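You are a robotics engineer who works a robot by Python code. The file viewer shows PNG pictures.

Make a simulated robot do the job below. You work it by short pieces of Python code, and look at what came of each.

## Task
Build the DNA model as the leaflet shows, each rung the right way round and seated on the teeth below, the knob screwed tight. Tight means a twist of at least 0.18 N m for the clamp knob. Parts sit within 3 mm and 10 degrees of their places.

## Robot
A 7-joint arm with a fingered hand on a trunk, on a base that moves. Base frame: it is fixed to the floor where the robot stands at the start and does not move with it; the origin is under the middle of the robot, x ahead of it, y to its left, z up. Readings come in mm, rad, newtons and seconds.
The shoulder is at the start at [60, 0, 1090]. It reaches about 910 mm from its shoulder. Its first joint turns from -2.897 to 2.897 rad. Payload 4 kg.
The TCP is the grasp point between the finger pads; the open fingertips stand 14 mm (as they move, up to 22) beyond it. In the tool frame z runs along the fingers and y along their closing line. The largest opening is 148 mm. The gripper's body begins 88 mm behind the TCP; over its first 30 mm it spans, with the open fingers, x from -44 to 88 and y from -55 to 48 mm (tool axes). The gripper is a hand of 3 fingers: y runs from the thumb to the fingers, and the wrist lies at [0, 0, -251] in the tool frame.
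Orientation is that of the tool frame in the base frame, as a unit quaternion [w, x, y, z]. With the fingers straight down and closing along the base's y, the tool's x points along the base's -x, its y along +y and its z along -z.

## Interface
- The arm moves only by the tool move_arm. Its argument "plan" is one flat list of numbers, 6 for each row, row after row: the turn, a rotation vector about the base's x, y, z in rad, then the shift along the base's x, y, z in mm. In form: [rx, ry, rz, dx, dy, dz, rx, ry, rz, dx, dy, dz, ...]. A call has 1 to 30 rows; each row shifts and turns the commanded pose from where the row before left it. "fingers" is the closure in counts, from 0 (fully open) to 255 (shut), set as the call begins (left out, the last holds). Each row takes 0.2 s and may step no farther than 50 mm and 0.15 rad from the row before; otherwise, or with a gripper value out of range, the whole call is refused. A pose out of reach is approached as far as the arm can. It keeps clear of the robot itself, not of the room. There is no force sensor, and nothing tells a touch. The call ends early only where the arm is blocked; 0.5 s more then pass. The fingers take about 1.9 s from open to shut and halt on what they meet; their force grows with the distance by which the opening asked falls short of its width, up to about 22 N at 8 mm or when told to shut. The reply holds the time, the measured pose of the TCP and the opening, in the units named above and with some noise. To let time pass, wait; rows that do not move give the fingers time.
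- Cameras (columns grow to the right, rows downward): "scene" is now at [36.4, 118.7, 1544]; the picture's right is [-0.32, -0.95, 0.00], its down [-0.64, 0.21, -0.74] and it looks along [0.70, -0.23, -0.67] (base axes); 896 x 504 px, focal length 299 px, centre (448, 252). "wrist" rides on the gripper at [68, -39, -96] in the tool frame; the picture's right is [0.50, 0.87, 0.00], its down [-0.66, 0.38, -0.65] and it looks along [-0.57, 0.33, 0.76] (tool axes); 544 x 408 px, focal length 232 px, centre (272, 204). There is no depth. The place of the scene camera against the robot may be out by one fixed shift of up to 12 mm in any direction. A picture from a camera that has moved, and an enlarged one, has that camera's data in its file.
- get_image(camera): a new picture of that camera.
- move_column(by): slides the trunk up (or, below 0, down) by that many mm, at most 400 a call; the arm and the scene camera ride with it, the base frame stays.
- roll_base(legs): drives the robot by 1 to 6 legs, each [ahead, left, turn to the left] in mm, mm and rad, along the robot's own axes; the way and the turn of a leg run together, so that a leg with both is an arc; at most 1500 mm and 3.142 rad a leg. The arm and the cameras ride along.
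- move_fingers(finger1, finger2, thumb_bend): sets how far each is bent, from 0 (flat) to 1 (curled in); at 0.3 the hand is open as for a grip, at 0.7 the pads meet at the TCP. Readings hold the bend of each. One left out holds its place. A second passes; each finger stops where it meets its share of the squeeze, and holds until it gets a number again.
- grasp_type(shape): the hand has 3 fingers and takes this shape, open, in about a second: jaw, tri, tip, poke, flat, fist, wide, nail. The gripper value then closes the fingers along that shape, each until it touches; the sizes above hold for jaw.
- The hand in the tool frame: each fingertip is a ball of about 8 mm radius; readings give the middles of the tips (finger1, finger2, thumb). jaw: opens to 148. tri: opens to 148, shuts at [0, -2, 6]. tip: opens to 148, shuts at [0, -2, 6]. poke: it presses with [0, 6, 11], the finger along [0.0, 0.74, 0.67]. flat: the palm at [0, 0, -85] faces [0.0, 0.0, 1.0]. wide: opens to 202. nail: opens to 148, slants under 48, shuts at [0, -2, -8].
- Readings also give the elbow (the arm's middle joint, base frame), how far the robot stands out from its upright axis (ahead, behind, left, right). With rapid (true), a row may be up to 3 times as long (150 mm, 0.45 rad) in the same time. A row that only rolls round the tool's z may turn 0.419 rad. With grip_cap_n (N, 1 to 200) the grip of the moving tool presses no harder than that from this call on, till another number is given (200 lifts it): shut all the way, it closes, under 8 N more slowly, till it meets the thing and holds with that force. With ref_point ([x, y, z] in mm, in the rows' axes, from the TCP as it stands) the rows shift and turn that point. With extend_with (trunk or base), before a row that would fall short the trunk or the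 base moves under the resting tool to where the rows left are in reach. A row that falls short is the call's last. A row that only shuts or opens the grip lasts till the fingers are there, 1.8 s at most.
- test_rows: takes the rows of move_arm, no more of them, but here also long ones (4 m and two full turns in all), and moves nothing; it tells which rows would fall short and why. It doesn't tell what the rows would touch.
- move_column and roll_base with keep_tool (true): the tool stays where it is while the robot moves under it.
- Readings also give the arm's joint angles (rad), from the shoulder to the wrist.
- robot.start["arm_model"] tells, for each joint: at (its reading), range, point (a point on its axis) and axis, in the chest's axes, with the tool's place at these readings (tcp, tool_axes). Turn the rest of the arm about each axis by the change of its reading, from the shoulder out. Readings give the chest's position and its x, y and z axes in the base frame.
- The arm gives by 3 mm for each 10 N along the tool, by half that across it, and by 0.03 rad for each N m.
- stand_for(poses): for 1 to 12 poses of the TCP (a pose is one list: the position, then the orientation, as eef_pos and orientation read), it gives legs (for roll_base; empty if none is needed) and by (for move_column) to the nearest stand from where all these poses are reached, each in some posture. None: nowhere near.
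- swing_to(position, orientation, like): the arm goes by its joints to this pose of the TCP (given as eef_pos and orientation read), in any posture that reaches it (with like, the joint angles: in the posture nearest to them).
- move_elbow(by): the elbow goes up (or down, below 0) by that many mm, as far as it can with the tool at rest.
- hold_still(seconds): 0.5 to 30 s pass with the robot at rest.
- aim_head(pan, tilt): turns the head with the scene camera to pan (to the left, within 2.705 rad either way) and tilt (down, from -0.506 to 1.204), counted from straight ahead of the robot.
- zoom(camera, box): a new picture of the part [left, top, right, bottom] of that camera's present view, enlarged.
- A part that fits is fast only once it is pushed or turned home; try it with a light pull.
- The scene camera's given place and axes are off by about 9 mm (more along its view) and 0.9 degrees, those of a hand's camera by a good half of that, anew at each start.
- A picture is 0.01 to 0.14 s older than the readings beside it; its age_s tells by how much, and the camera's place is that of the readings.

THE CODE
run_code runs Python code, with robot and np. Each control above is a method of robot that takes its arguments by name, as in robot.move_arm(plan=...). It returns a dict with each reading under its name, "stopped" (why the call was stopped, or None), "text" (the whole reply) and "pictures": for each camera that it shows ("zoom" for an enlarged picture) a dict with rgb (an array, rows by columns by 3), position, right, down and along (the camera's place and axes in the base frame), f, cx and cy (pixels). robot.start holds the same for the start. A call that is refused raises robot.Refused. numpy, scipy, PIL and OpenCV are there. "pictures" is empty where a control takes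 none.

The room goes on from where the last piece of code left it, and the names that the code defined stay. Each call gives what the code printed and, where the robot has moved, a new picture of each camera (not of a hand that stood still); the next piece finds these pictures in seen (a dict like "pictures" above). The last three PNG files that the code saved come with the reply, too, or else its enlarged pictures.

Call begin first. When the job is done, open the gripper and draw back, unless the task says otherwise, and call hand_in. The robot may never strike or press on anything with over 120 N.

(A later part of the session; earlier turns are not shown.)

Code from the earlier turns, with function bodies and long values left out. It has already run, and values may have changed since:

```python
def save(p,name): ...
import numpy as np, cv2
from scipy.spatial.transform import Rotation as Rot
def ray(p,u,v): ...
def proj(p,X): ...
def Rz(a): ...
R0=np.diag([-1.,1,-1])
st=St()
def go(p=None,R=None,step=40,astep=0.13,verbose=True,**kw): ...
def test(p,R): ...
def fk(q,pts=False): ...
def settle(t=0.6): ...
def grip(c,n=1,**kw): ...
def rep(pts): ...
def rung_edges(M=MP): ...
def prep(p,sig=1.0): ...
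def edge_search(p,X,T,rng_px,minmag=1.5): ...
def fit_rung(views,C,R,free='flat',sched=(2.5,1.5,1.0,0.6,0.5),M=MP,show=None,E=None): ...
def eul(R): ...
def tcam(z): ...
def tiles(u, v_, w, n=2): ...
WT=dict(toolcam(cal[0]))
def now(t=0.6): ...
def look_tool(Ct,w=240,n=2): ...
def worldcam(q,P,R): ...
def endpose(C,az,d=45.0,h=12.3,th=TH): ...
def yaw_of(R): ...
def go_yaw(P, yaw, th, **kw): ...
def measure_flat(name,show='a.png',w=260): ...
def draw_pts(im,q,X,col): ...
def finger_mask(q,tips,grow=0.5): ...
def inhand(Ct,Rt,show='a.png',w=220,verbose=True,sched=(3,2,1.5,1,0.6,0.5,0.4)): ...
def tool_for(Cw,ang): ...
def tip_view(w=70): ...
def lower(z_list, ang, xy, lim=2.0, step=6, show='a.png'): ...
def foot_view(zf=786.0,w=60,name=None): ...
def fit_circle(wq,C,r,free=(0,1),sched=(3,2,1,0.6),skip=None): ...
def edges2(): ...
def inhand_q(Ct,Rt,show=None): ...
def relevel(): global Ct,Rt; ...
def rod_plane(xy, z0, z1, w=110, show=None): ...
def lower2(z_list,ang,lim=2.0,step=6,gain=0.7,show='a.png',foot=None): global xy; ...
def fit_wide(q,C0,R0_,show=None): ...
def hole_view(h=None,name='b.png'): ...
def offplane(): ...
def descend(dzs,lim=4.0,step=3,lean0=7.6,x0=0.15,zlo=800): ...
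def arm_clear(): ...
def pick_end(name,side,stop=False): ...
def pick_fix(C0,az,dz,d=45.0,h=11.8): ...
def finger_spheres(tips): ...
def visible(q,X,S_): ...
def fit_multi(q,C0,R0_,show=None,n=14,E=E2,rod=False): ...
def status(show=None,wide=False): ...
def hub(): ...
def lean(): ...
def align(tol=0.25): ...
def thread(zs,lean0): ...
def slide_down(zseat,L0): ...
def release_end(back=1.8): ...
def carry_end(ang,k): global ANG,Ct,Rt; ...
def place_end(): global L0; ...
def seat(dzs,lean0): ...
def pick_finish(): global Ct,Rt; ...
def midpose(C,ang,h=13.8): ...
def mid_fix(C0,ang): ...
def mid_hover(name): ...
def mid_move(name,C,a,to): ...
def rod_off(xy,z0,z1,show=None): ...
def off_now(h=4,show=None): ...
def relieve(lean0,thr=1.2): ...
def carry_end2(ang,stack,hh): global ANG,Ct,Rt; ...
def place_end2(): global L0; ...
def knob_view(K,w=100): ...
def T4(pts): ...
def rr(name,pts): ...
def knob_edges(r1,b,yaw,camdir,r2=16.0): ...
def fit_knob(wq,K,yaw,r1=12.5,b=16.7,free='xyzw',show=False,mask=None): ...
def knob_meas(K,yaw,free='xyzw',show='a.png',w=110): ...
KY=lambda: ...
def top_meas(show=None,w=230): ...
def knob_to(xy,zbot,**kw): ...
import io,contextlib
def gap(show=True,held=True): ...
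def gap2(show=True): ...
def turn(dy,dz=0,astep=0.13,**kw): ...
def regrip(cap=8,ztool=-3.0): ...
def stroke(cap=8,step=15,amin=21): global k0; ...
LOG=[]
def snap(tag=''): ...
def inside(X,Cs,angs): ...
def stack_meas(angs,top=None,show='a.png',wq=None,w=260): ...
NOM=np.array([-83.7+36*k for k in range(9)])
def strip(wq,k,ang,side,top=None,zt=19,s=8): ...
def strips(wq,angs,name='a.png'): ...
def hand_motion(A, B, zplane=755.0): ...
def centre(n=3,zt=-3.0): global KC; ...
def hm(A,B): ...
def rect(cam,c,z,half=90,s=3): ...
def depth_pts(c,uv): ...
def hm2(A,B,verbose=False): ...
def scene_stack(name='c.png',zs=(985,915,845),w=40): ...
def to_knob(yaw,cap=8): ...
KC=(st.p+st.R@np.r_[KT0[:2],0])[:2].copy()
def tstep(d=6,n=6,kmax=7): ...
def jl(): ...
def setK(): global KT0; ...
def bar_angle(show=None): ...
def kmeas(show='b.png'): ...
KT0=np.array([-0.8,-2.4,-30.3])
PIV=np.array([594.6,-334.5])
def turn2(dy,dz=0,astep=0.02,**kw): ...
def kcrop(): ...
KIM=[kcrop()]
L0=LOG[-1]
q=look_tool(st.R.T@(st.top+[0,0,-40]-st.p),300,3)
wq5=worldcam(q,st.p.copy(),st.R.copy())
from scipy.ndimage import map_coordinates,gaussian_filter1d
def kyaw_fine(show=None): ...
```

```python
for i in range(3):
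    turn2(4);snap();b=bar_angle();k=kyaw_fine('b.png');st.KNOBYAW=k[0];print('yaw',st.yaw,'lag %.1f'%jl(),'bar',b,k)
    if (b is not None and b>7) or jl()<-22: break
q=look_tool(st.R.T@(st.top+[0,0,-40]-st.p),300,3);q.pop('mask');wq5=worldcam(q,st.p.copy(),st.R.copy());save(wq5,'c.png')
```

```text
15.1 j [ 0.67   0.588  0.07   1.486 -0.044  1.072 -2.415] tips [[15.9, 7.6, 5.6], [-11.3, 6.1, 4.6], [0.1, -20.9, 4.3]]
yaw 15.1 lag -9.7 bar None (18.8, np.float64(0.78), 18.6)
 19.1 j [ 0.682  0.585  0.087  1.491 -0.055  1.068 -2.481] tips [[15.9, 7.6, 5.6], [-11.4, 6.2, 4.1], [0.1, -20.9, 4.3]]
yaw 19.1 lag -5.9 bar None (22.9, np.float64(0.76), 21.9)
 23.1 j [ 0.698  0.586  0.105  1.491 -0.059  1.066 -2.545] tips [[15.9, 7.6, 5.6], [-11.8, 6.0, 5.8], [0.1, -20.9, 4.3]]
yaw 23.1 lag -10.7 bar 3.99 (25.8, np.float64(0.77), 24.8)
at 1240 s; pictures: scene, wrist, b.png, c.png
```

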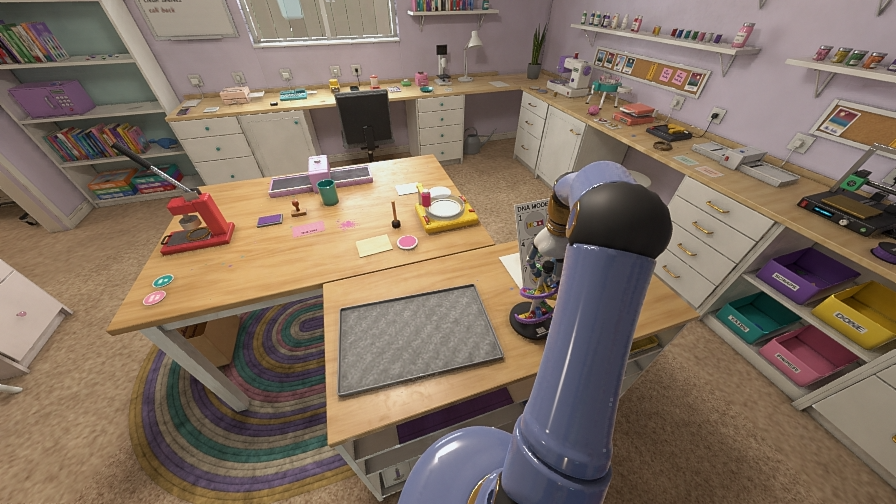

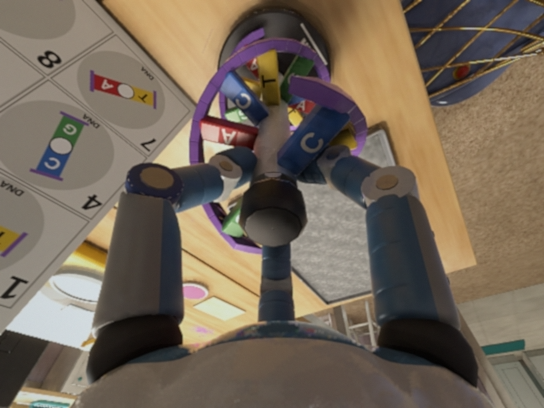

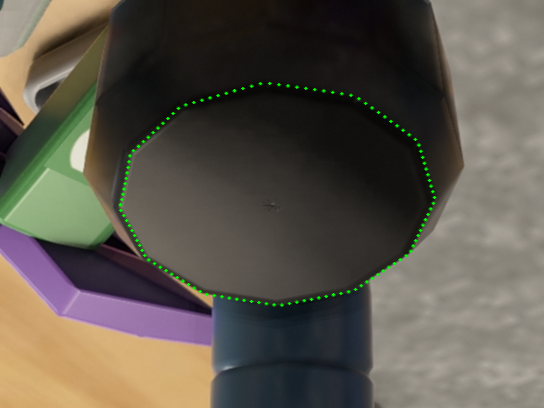

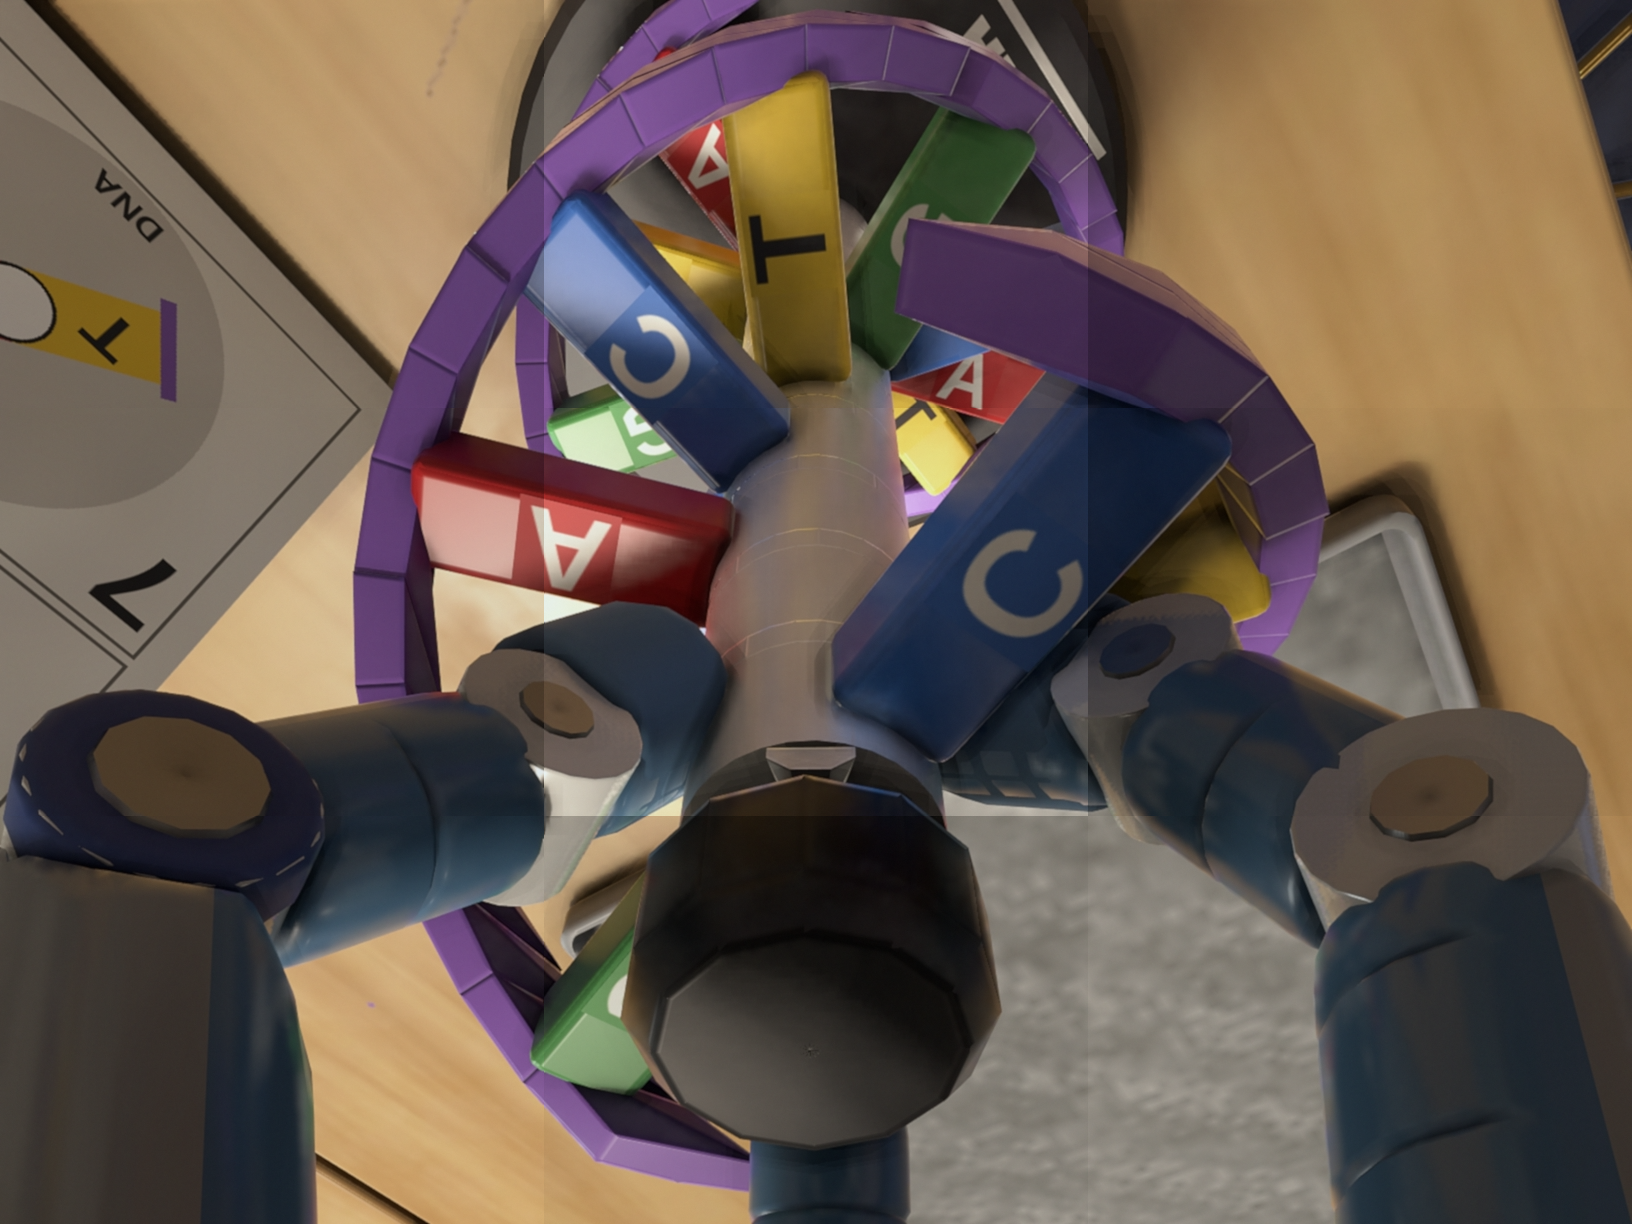

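```python
turn2(0,5.5);snap('held')
r=grip(181,n=4); r=settle(0.6); st.tips=np.array(r['fingertips'],float);snap('released')
hm2(LOG[-2],LOG[-1],True)
st.topang=19.;st.top=np.r_[PIV,961.0]
turn2(-3,0)
go(st.p+[0,0,14],step=5,verbose=False)
go(np.r_[PIV,1012],step=6,verbose=False)
setK();st.kyaw=st.KNOBYAW-st.yaw;gap2();setK();print(kyaw_fine())
LET=[('A','T'),('T','A'),('G','C'),('C','G'),('A','T'),('G','C'),('T','A'),('T','A'),('C','G')]
def letter_angles(wq,angs,top,ims=None):
    out=[]
    Cs=[top-[0,0,22*(8-k)] for k in range(9)]
    S_=finger_spheres(st.tips)+[0,0,0,1.5];kk=st.R.T@(top+[0,0,47]-st.p);S_=np.r_[S_,np.array([np.r_[kk+[0,0,h],r_] for h,r_ in ((4,14),(10,16.5),(15,16),(19,13))])]
    for k in range(9):
        for s in (0,1):
            Rr=Rz(angs[k]+180*s);P=Cs[k]+np.array([[31.6+a,b,19.3] for a in (-4,0,4) for b in (-4,0,4)])@Rr.T
            d=wq['position']-P;d/=np.linalg.norm(d,axis=1)[:,None]
            v=~inside(P[:,None]+d[:,None]*np.arange(2,260,1.0)[None,:,None],Cs,angs).any(1)&visible(WT,(P-st.p)@st.R,S_)
            uv=proj(wq,P);v&=(uv[:,0]>5)&(uv[:,1]>5)&(uv[:,0]<wq['rgb'].shape[1]-5)&(uv[:,1]<wq['rgb'].shape[0]-5)
            if v.sum()<7: continue
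            im=strip(wq,k,angs[k],s,top=top,s=8);g=im.astype(float)
            if LET[k][s]=='T': m=g[...,0]<0.55*np.median(g[80:144,130:220,0])
            else:
                ch={'A':1,'G':0,'C':0}[LET[k][s]];x=g[...,ch];lo,hi=np.percentile(x[72:152,132:212],[15,92]);m=x>(lo+hi)/2
            n,lab,stt,cen=cv2.connectedComponentsWithStats(m.astype(np.uint8));best=None
            for i in range(1,n):
                x0,y0,w,h,a=stt[i]
                if 55<w<95 and 62<h<92 and abs(x0+w/2-173)<22 and abs(y0+h/2-112)<45: best=(x0,y0,w,h)
            da=None
            if best:
                x0,y0,w,h=best;da=np.degrees(np.arctan2(14-(y0+h/2-0.5)/8,10+(x0+w/2)/8));cv2.rectangle(im,(x0,y0),(x0+w,y0+h),(255,0,255),1);out.append((k,s,angs[k]+da))
            if ims is not None:
                im=im[20:204,80:270].copy();cv2.putText(im,'%d%s %s'%(k+1,LET[k][s],'' if da is None else '%.1f'%(angs[k]+da-NOM[k])),(3,16),0,0.6,(255,255,255),2);ims.append(im)
    return out
st.angs=NOM+np.array([-4,-5,-5,-4,-3,-3,-4,-4,-5.])
def survey(yaws,z=1020,name='c.png'):
    res={k:[] for k in range(9)};ims=[];bars=[]
    go([st.p[0],st.p[1],z],verbose=False)
    r=grip(60,n=5);st.tips=np.array(r['fingertips'],float)
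    for y in yaws:
        while abs(y-st.yaw)>1e-6:
            st.yaw+=np.clip(y-st.yaw,-110,110);go(np.r_[st.top[:2],z],Rz(st.yaw)@R0,astep=0.14,verbose=False)
        settle(0.5);setK()
        with contextlib.redirect_stdout(io.StringIO()): C,a,ql=top_meas(None)
        if ql[0]>35: st.top=C;st.topang=a
        st.angs[8]=st.topang
        q=look_tool(st.R.T@(st.top+[0,0,-50]-st.p),230,3);q.pop('mask');wq=worldcam(q,st.p.copy(),st.R.copy())
        for k,s,a_ in letter_angles(wq,st.angs,st.top,ims): res[k].append(a_)
        b=bar_angle()
        if b is not None: bars.append(b)
        print('yaw',y,'top',C.round(1),'%.1f'%a,ql,'bar',b)
    if bars: st.bar=np.median(bars)
    for k in range(9):
        if res[k]: st.angs[k]=np.median(res[k])
        print(k+1,np.round(np.array(res[k])-NOM[k]-(st.bar-5.2),1))
    while len(ims)%10: ims.append(0*ims[0])
    save({'rgb':np.vstack([np.hstack(ims[i:i+10]) for i in range(0,len(ims),10)])},name)
st.bar=3.8
survey([15,-35,-85,-135,-185])
```

```text
held 23.1 j [ 0.7    0.585  0.106  1.487 -0.059  1.074 -2.55 ] tips [[16.2, 7.9, 5.3], [-9.9, 7.1, 5.5], [-0.1, -20.8, 4.5]]
released 23.1 j [ 0.702  0.586  0.106  1.487 -0.06   1.075 -2.556] tips [[25.5, 14.8, 6.5], [-27.5, 16.2, 6.3], [-0.3, -28.8, 6.1]]
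yaw 23.1->23.1 n 36 turn mrad [3.75 9.2  4.36] shift [ 0.53 -1.82 -0.5 ] res 0.217
cmd z 1012.0 yaw 20.1 gap_c 47.99 side [ 0.13 -0.1 ] rung [ 593.2  -334.8   962.85] ang 17.98 knob in tool [1.33 0.05 1.16] kyaw 4.9 (55, 68) (56, 64, 0.062)
(24.8, np.float64(0.86), 25.0)
yaw 15 top [ 593.2 -334.4  961.5] 17.8 (73, 79, 0.107) bar 3.59
yaw -35 top [ 592.5 -335.   962.2] 18.1 (69, 74, 0.06) bar None
yaw -85 top [ 593.2 -335.8  962.3] 17.6 (74, 86, 0.148) bar 3.37
yaw -135 top [ 593.1 -335.4  962.6] 17.6 (66, 70, 0.065) bar None
yaw -185 top [ 592.1 -335.6  961.4] 17.7 (68, 77, 0.11) bar None
1 []
2 []
3 [-1.4]
4 [-0.1]
5 [0.1 1.  0.1]
6 [-1.2 -0.4 -1.2 -2.7]
7 [-3.3 -1.6 -2.5 -3.5 -4.  -4.5]
8 [-4.4 -3.2 -5.  -5.4 -1.9]
9 [-184.4 -185.4 -182.9 -187.  -182.7 -186.8 -184.9]
at 1264 s; pictures: scene, wrist, b.png, a.png, c.png
```

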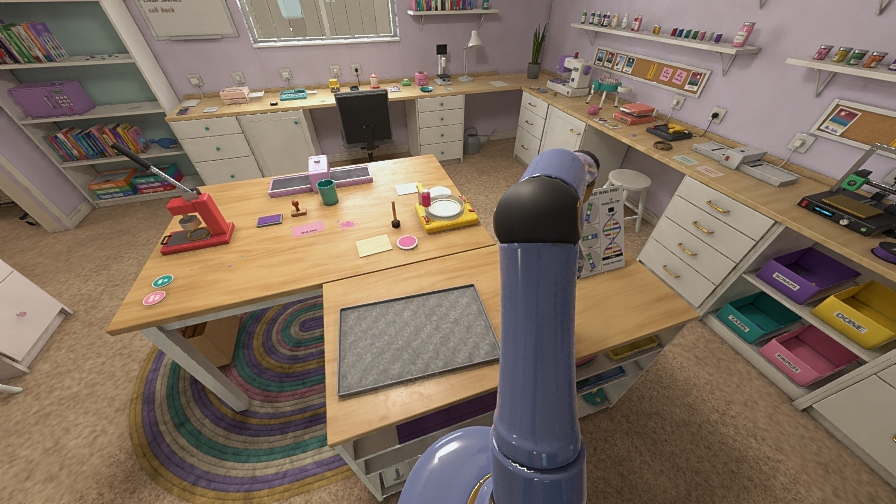

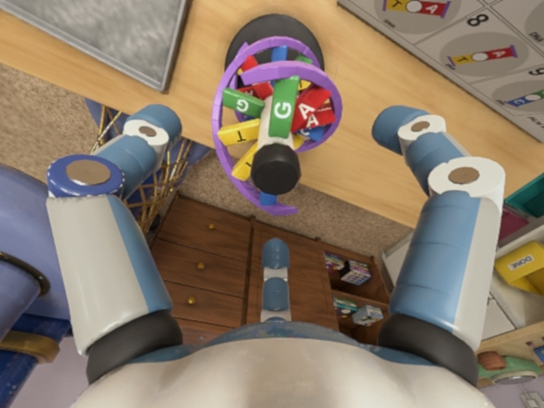

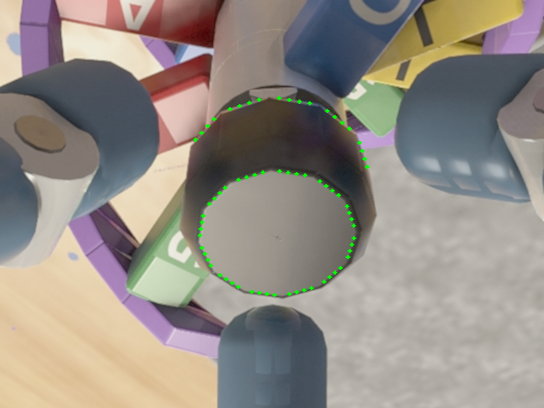

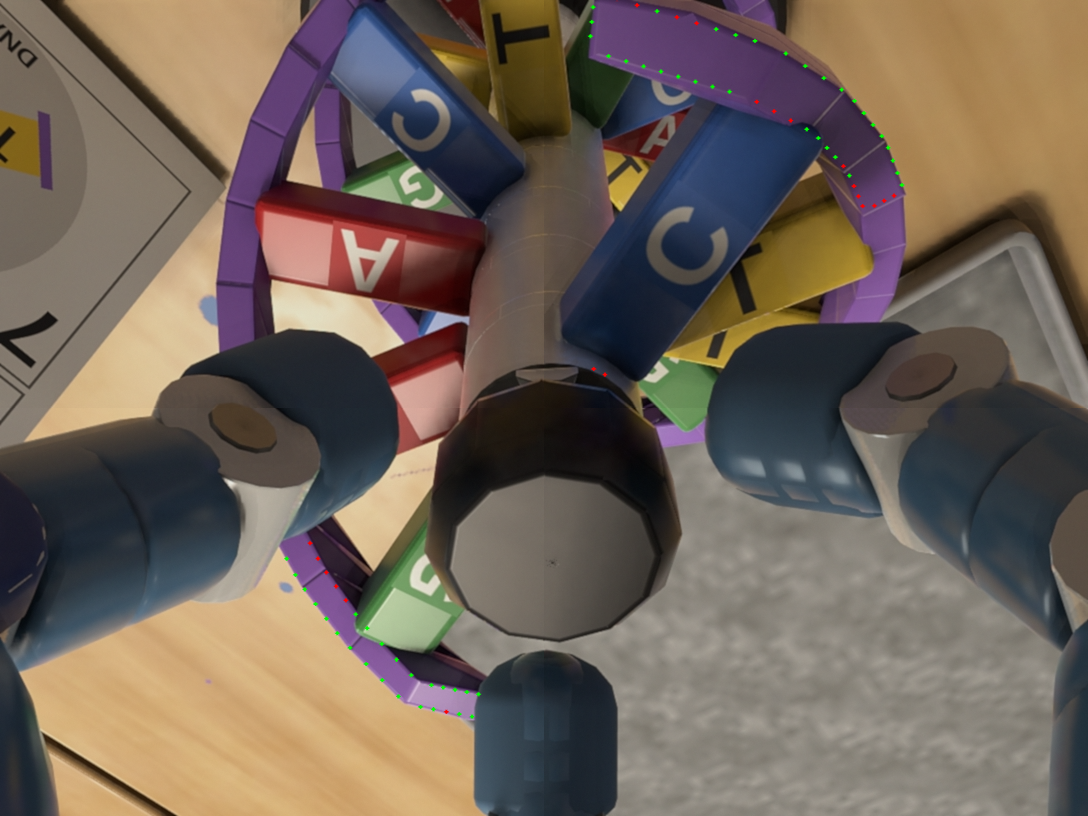

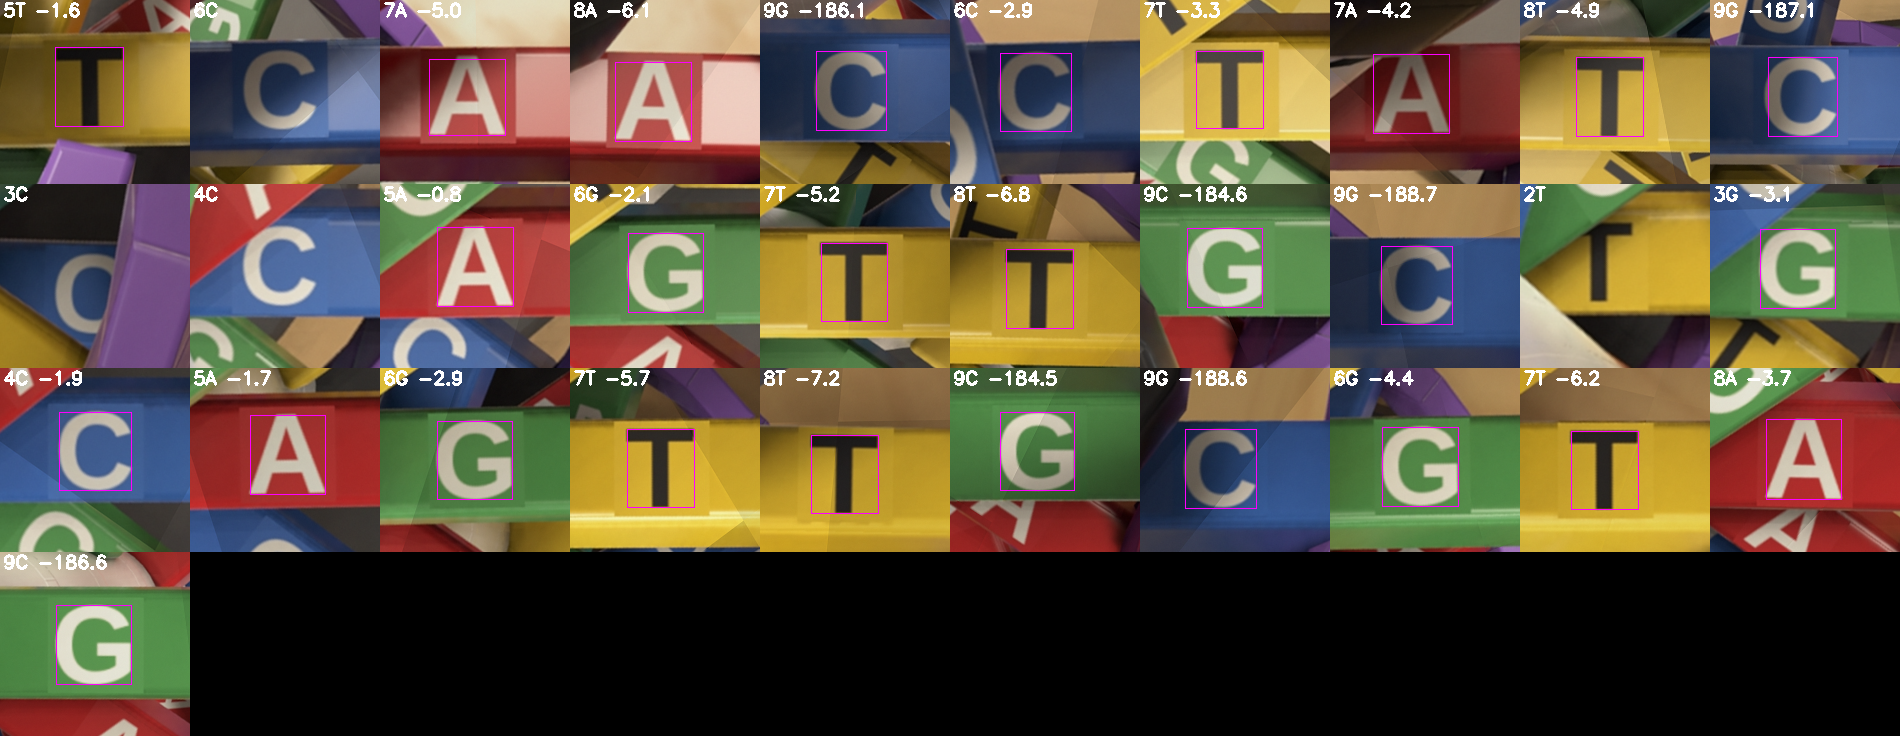

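```python
def away():
    go([st.p[0],st.p[1],1085],verbose=False)
    st.Pk=np.r_[st.top[:2],1007]
    while abs(-44.6-st.yaw)>1e-6:
        st.yaw+=np.clip(-44.6-st.yaw,-110,110);go(st.p,Rz(st.yaw)@R0,astep=0.14,verbose=False)
    go([620,-120,1085],verbose=False);go([690,60,1000],verbose=False)
st.angs[8]=st.topang+180
away()
scene_stack()
```

```text
at 1272 s; pictures: scene, wrist, c.png
```

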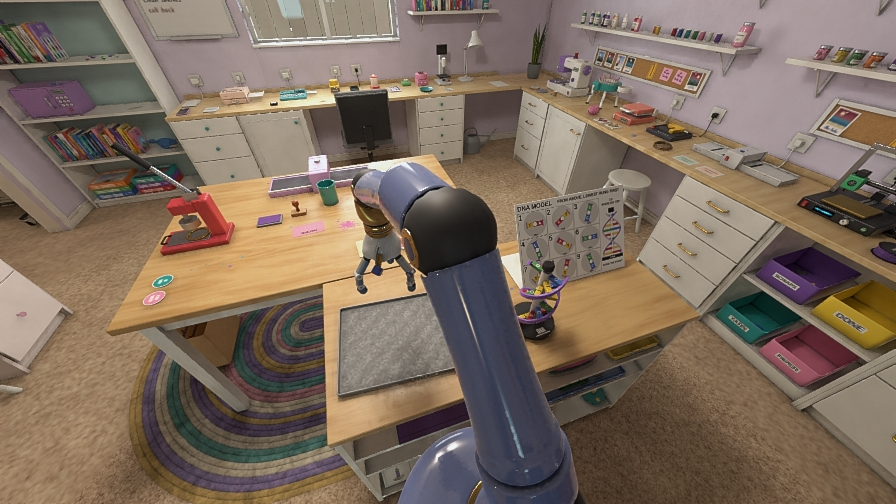

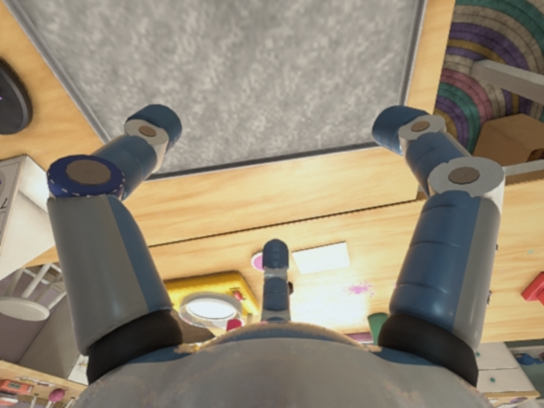

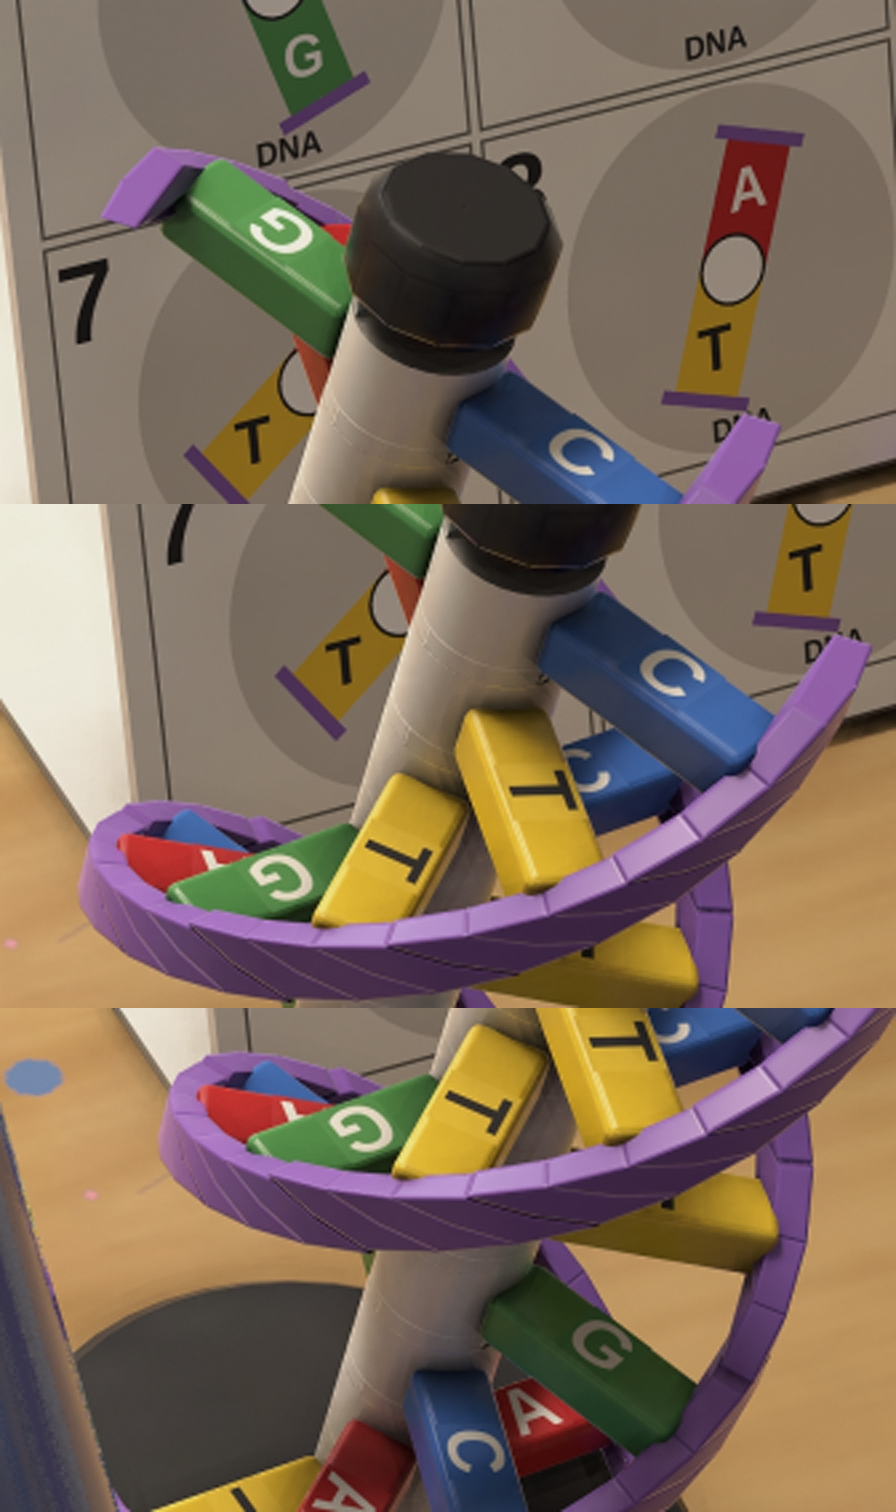

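```python
def side_pose(az,dist,z,px=(45,285)):
    dt=ray(WT,*px)[1];u=-np.array([np.cos(np.radians(az)),np.sin(np.radians(az)),0])
    d0=R0@dt;yaw=(np.degrees(np.arctan2(u[1],u[0])-np.arctan2(d0[1],d0[0]))+270)%360-270
    R=Rz(yaw)@R0;d=R@dt;ax=np.cross(d,u);R=Rot.from_rotvec(ax/np.linalg.norm(ax)*np.arccos(d@u)).as_matrix()@R
    cam=np.r_[st.top[:2],z]-u*dist;p=cam-R@WT['position']
    pts=np.array([p+R@v for v in ([0,0,14],[40,25,6],[-40,25,6],[0,-47,6],[60,35,-40],[-60,35,-40],[0,-70,-40],[0,0,-251],[90,-50,-96])])
    print('az',az,'yaw %.0f tilt %.0f'%(yaw,np.degrees(np.arccos(-R[2,2]))),'p',p.round(),'dist to rod',np.hypot(*(pts[:,:2]-st.top[:2]).T).round(),'x',pts[:,0].round())
    return p,R,yaw
for az in (110,144):
    for px in ((45,285),(500,285)):
        p,R,y=side_pose(az,200,988,px);test(p,R)
```

```text
az 110 yaw -53 tilt 21 p [ 610. -210.  910.] dist to rod [123. 169. 125.  99. 204. 138. 108. 211. 214.] x [612. 608. 654. 573. 599. 668. 549. 579. 506.]
az 110 yaw -147 tilt 21 p [ 500. -253.  912.] dist to rod [119.  94. 118. 165. 105. 134. 201. 209. 210.] x [502. 548. 481. 477. 564. 463. 459. 469. 538.]
az 144 yaw -19 tilt 21 p [ 537. -221.  910.] dist to rod [123. 169. 125.  99. 204. 138. 108. 211. 214.] x [541. 511. 583. 522. 483. 591. 501. 464. 411.]
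az 144 yaw -113 tilt 21 p [ 470. -318.  912.] dist to rod [119.  94. 118. 165. 105. 134. 201. 209. 210.] x [474. 509. 477. 431. 512. 464. 397. 396. 434.]
at 1272 s; pictures: scene, wrist
```

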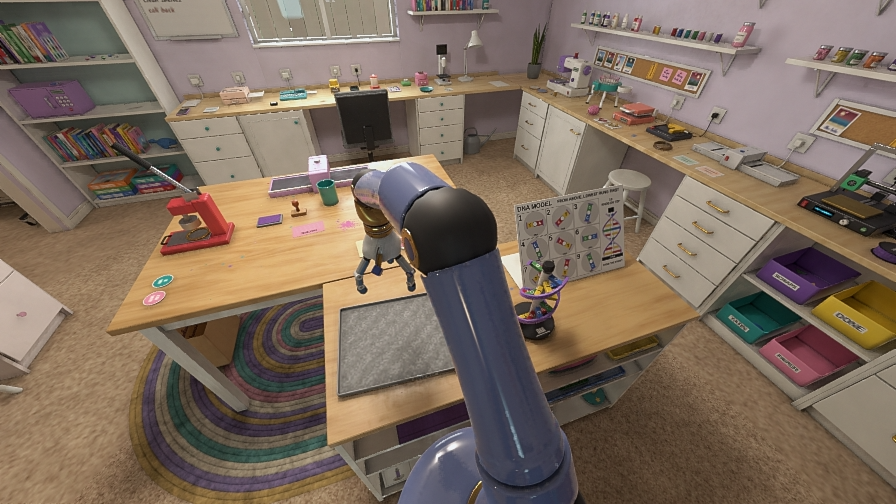

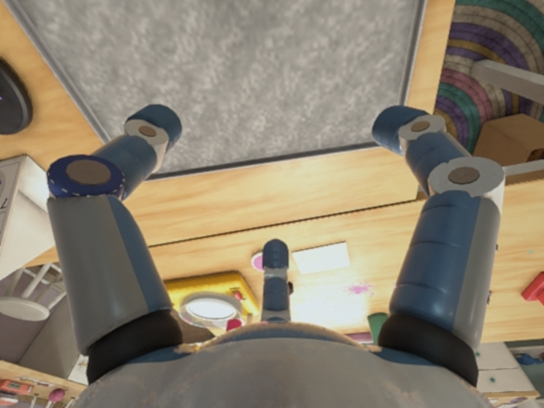

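```python
def upright(c,X,w,h,s):
    # resample a camera picture on the vertical plane through X facing the camera
    d=X-c['position'];d[2]=0;d/=np.linalg.norm(d);r=np.cross(d,[0,0,1.])
    U,V=np.meshgrid(np.arange(-w/2,w/2,1/s),np.arange(h/2,-h/2,-1/s));P=X+U[...,None]*r+V[...,None]*np.array([0,0,1.])
    uv=(proj(c,P.reshape(-1,3))-0.5).astype(np.float32).reshape(U.shape+(2,));im=cv2.remap(c['rgb'],uv[...,0],uv[...,1],cv2.INTER_CUBIC)
    return np.clip(255*(im/255.)**0.7,0,255).astype(np.uint8)
def side_shot(z,w=70,h=70,s=12,box=110):
    X=np.r_[st.top[:2],z];uv=proj(WT,st.R.T@(X-st.p));c=worldcam(tcam(tiles(uv[0],uv[1],box,2)),st.p.copy(),st.R.copy());return upright(c,X,w,h,s)
grip(215,n=4)
p,R,y=side_pose(135,205,987);print(test(p,R))
go(p+[0,90,20],R,verbose=False);go(p,R,step=20);settle(0.6)
save({'rgb':side_shot(985,box=150)},'c.png')
```

```text
az 135 yaw -28 tilt 21 p [ 552. -210.  909.] dist to rod [127. 173. 129. 104. 209. 141. 113. 215. 219.] x [555. 532. 599. 530. 508. 609. 507. 488. 428.]
every row is in reach
fingertips at the last pose, as now bent (base frame): [[549.0, -197.0, 897.0], [578.0, -211.0, 908.0], [550.0, -229.0, 905.0]]
err [ 6.471 -1.462  0.08 ] ang [ 0.575 -0.181 -0.023] j [0.244, 0.305, -0.134, 2.288, -0.419, 0.237, -1.049] open 23.5 chest z 1090.0
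at 1279 s; pictures: scene, wrist, c.png
```

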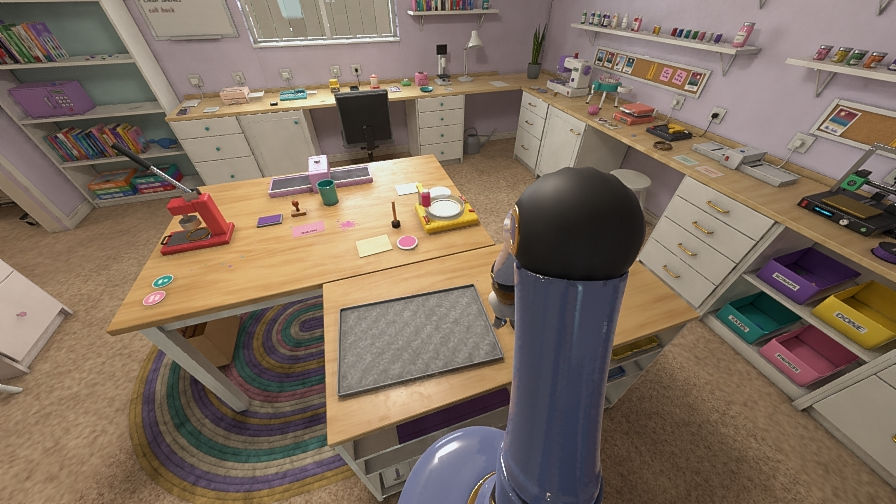

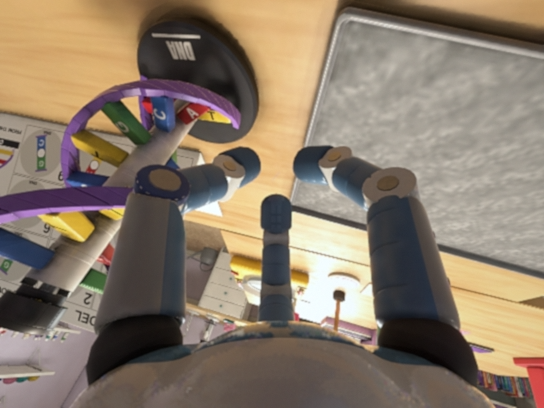

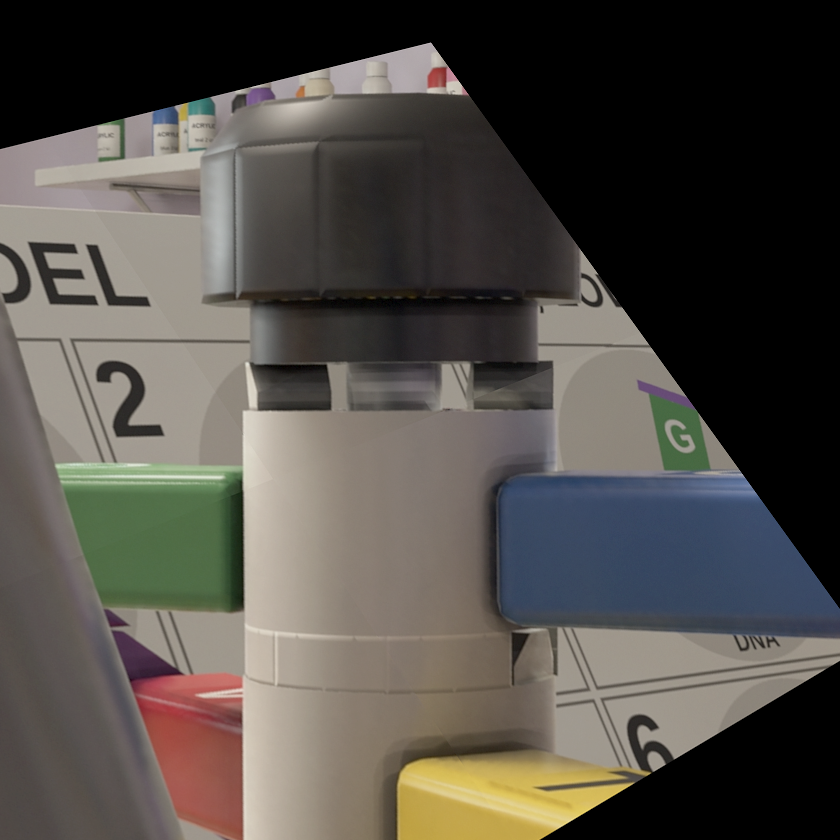

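```python
go(st.p+[0,70,30],verbose=False);go(st.p+[0,0,140],Rz(-28)@R0,verbose=False);st.yaw=-28
st.KNOBYAW=24.8
KT0=np.array([0.1,0.9,-3.3]);st.Kt=KT0.copy()
def centre(n=3,zt=-3.0):
    global KC
    for i in range(n):
        gap2(False)
        K=st.top+[0,0,48.0];t=st.R.T@(K-st.p);e=t-np.r_[0.0,0.6,zt]
        print('off',e.round(2))
        if np.hypot(*e[:2])<0.4 and abs(e[2])<1: break
        go(st.p+st.R@e*0.8,verbose=False)
    KC=(st.p+st.R@np.r_[KT0[:2],0])[:2].copy()
to_knob(-20.2,cap=13)
print(kyaw_fine('b.png'))
```

```text
knob [ 592.47 -335.8  1011.15] 24.946107674924896 (45, 68)
cmd z 1008.0 yaw -20.2 gap_c 48.13 side [-0.13  0.59] rung [ 592.89 -335.23  962.87] ang 17.72 knob in tool [ 0.22  2.09 -3.  ] kyaw 15.4 (52, 64) (48, 56, 0.049)
off [-0.1   0.98  0.13]
cmd z 1007.9 yaw -20.2 gap_c 47.90 side [-0.08  0.35] rung [ 592.73 -334.71  962.13] ang 17.68 knob in tool [ 0.5   1.53 -2.13] kyaw 15.6 (51, 65) (55, 59, 0.068)
off [0.31 0.63 0.77]
cmd z 1007.3 yaw -20.2 gap_c 47.89 side [-0.08  0.39] rung [ 593.23 -335.41  961.7 ] ang 17.68 knob in tool [-0.43  0.58 -2.31] kyaw 14.9 (49, 65) (55, 58, 0.084)
off [-0.64 -0.36  0.58]
cmd z 1006.8 yaw -20.2 gap_c 47.88 side [-0.08  0.41] rung [ 593.57 -335.89  961.36] ang 17.70 knob in tool [-0.39  0.56 -2.42] kyaw 15.1 (49, 66) (54, 58, 0.091)
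off [-0.61 -0.4   0.46]
cmd z 1006.5 yaw -20.2 gap_c 48.01 side [-0.09  0.44] rung [ 593.29 -335.4   962.47] ang 17.67 knob in tool [ 0.54  1.26 -4.03] kyaw 15.4 (45, 57) (52, 57, 0.068)
(25.2, np.float64(0.86), 25.1)
at 1293 s; pictures: scene, wrist, a.png, b.png
```

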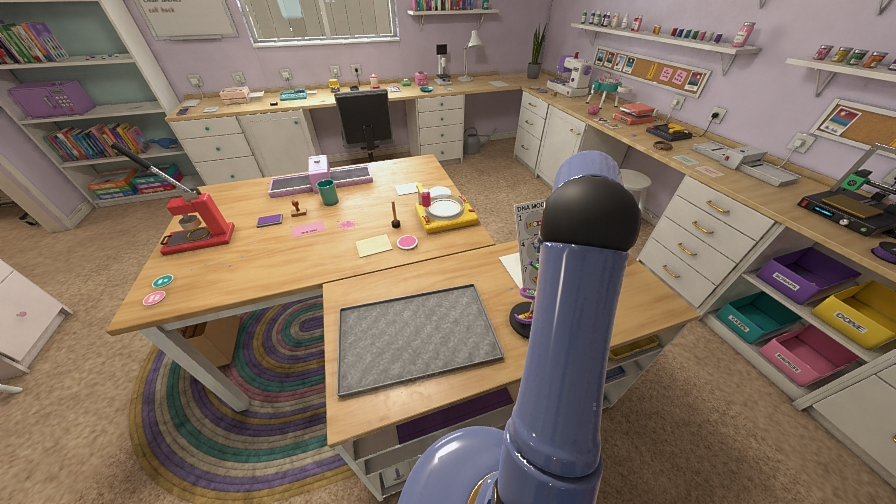

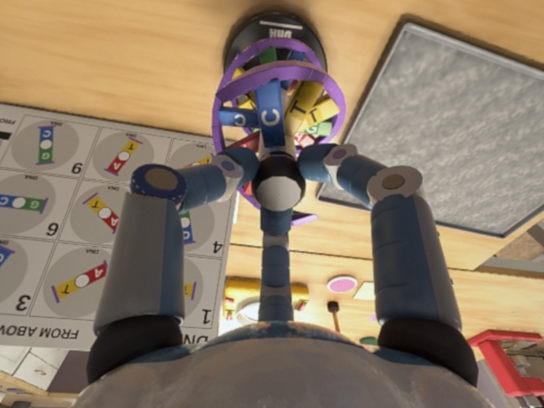

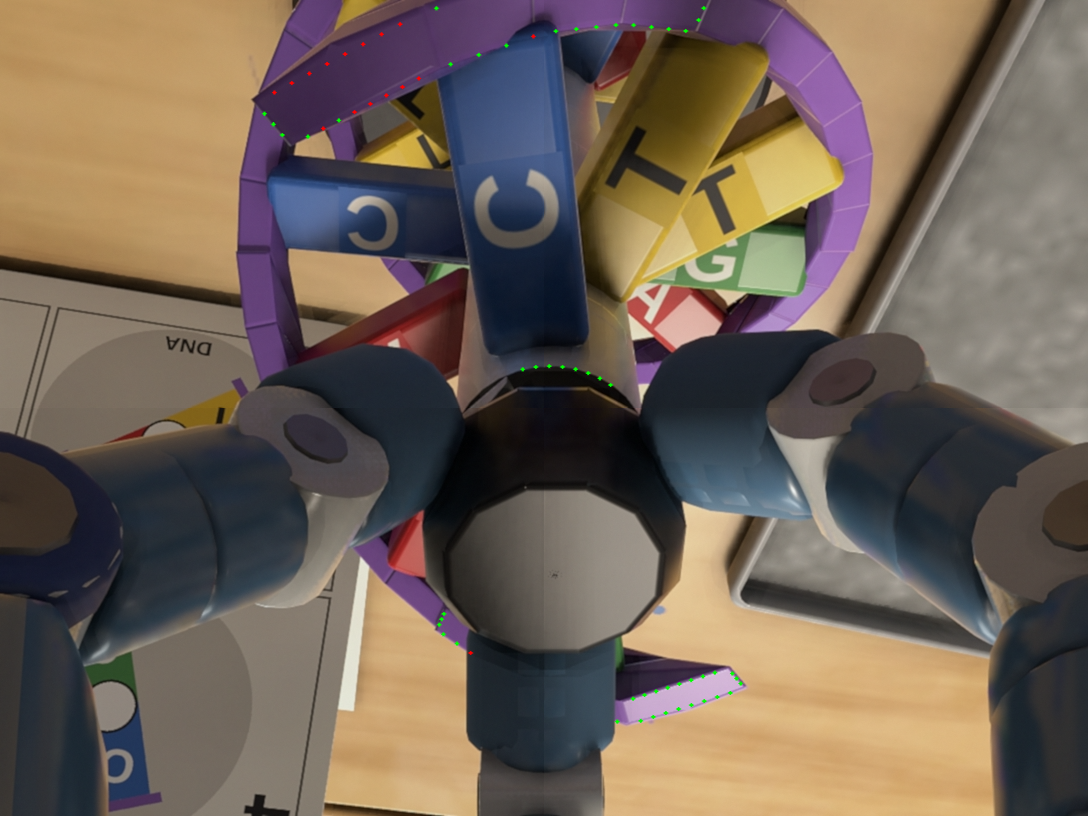

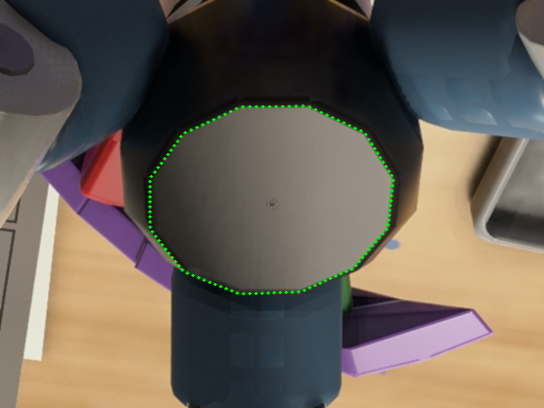

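```python
go(st.p+[0,0,-2.5],verbose=False);snap('pressed');print('lag',jl())
st.KABS=25.2
def tighten(n,d=3,lagmax=7):
    for i in range(n):
        turn(-d,0,astep=0.02,verbose=False);snap_q()
        st.topang-=d*0.5
        with contextlib.redirect_stdout(io.StringIO()):
            g,a=gap2(False)
        k=kyaw_fine('b.png');st.KABS+=(k[0]-st.KABS+20)%30-20;st.KNOBYAW=st.KABS;b=bar_angle()
        print('yaw %.1f knob %.1f (%.2f) rung %.1f diff %.1f gap %.1f bar %s lag %.1f'%(st.yaw,st.KABS,k[1],a,st.KABS-a,g,b,jl()))
        if jl()>lagmax or (b is not None and b<1): break
def snap_q():
    with contextlib.redirect_stdout(io.StringIO()): snap()
tighten(7)
```

```text
pressed -20.2 j [ 0.501  0.564 -0.197  1.442  0.124  1.147 -1.934] tips [[19.3, 10.3, 5.0], [-17.6, 10.0, 5.1], [0.2, -20.2, 4.6]]
lag -3.6126057409058623
yaw -23.2 knob 23.9 (0.86) rung 16.6 diff 7.3 gap 47.9 bar 3.59 lag -1.9
yaw -26.2 knob 20.0 (0.88) rung 13.0 diff 7.0 gap 48.0 bar 3.38 lag 0.6
yaw -29.2 knob 17.4 (0.87) rung 10.5 diff 6.9 gap 48.0 bar 3.75 lag -1.6
yaw -32.2 knob 14.2 (0.86) rung 7.4 diff 6.8 gap 48.0 bar 3.38 lag 2.1
yaw -35.2 knob 11.9 (0.85) rung 6.7 diff 5.2 gap 47.6 bar 3.33 lag 3.0
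yaw -38.2 knob 9.3 (0.85) rung 4.1 diff 5.2 gap 47.6 bar 3.43 lag -0.7
yaw -41.2 knob 6.2 (0.84) rung 1.8 diff 4.4 gap 47.7 bar 3.39 lag 0.6
at 1319 s; pictures: scene, wrist, b.png
```

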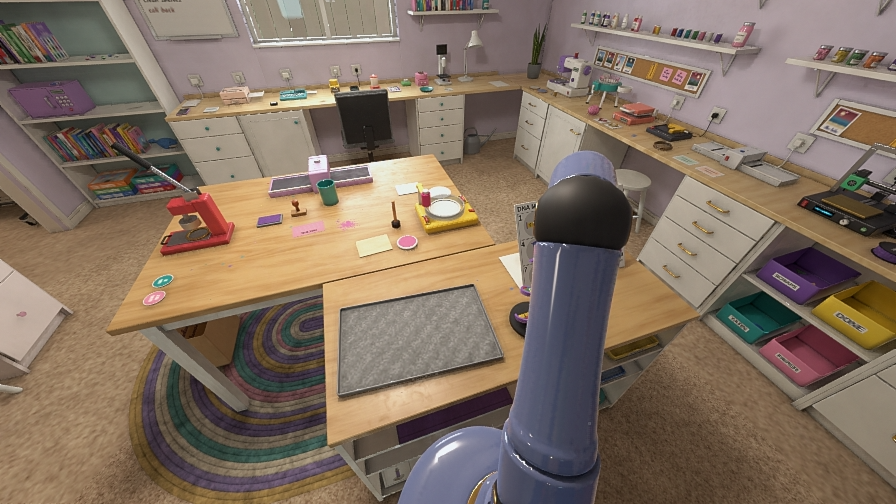

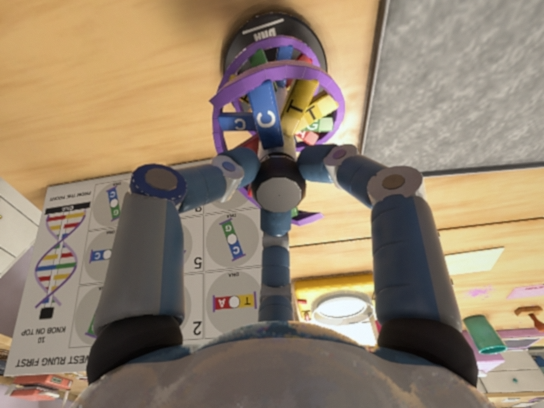

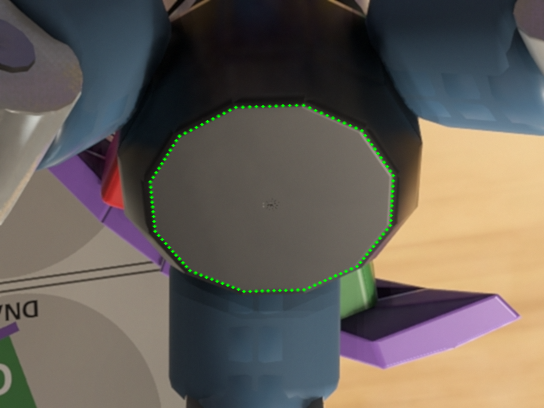

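```python
tighten(8,d=3,lagmax=8)
```

```text
yaw -44.2 knob 5.8 (0.82) rung 1.2 diff 4.6 gap 48.2 bar 3.16 lag 3.3
yaw -47.2 knob 5.5 (0.80) rung 1.2 diff 4.3 gap 47.7 bar 2.9 lag 8.2
at 1326 s; pictures: scene, wrist, b.png
```

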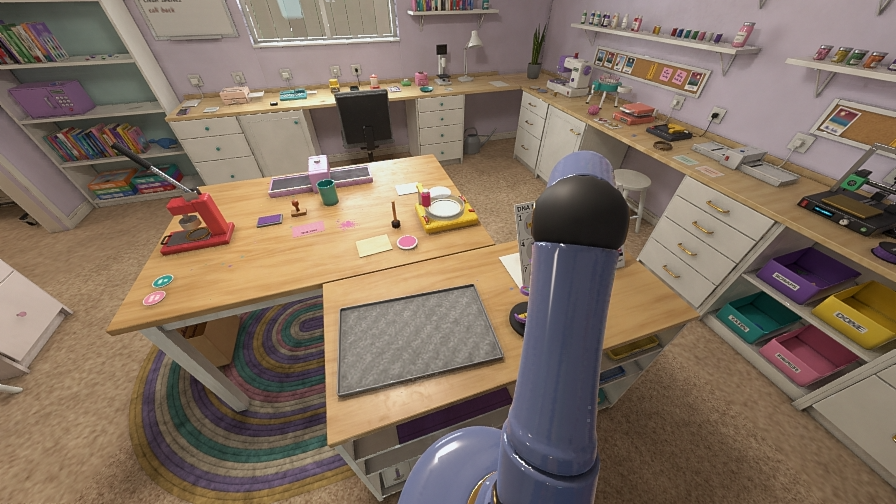

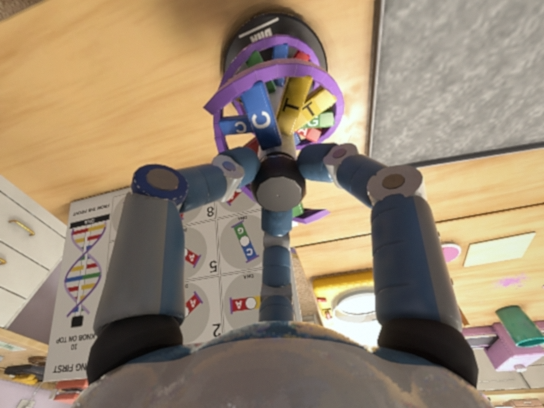

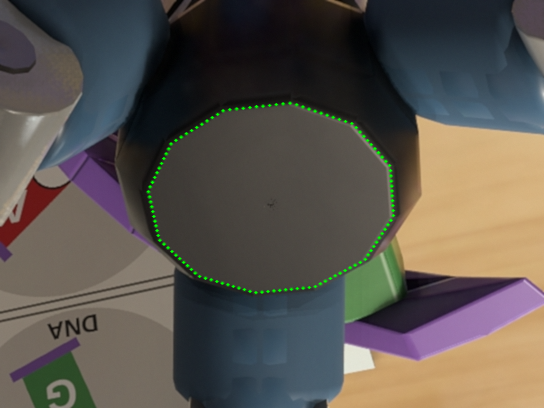

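```python
r=grip(255,n=3,grip_cap_n=19); go(st.p+[0,0,-2.0],verbose=False); snap_q(); print('lag',jl())
tighten(3,d=2,lagmax=14)
snap('held')
r=grip(175,n=4); r=settle(0.6); st.tips=np.array(r['fingertips'],float)
snap('released');print('lag',jl())
hm2(LOG[-2],LOG[-1],True)
go(st.p+[0,0,4],verbose=False)
setK();gap2();setK();print(kyaw_fine(),bar_angle())
```

```text
lag 12.186614288496674
yaw -49.2 knob 5.1 (0.80) rung 0.9 diff 4.2 gap 47.6 bar 2.56 lag 13.6
yaw -51.2 knob 5.2 (0.79) rung 0.6 diff 4.6 gap 47.6 bar 2.22 lag 20.7
held -51.2 j [ 0.435  0.569 -0.298  1.45   0.182  1.143 -1.459] tips [[19.1, 9.8, 4.6], [-17.6, 10.1, 5.2], [-0.5, -19.2, 4.4]]
released -51.2 j [ 0.433  0.571 -0.301  1.452  0.185  1.14  -1.443] tips [[27.0, 15.1, 5.9], [-26.9, 15.6, 4.6], [-0.5, -30.5, 5.0]]
lag 0.49338636432841276
yaw -51.2->-51.2 n 366 turn mrad [  0.02   0.57 -19.67] shift [ 0.15  0.2  -1.26] res 0.058
cmd z 1006.0 yaw -51.2 gap_c 47.62 side [0.1  0.29] rung [ 593.12 -334.65  961.55] ang 1.77 knob in tool [ 1.12  1.37 -3.22] kyaw 27.3 (55, 63) (52, 56, 0.07)
(5.7, np.float64(0.83), 6.0) None
at 1343 s; pictures: scene, wrist, b.png, a.png
```

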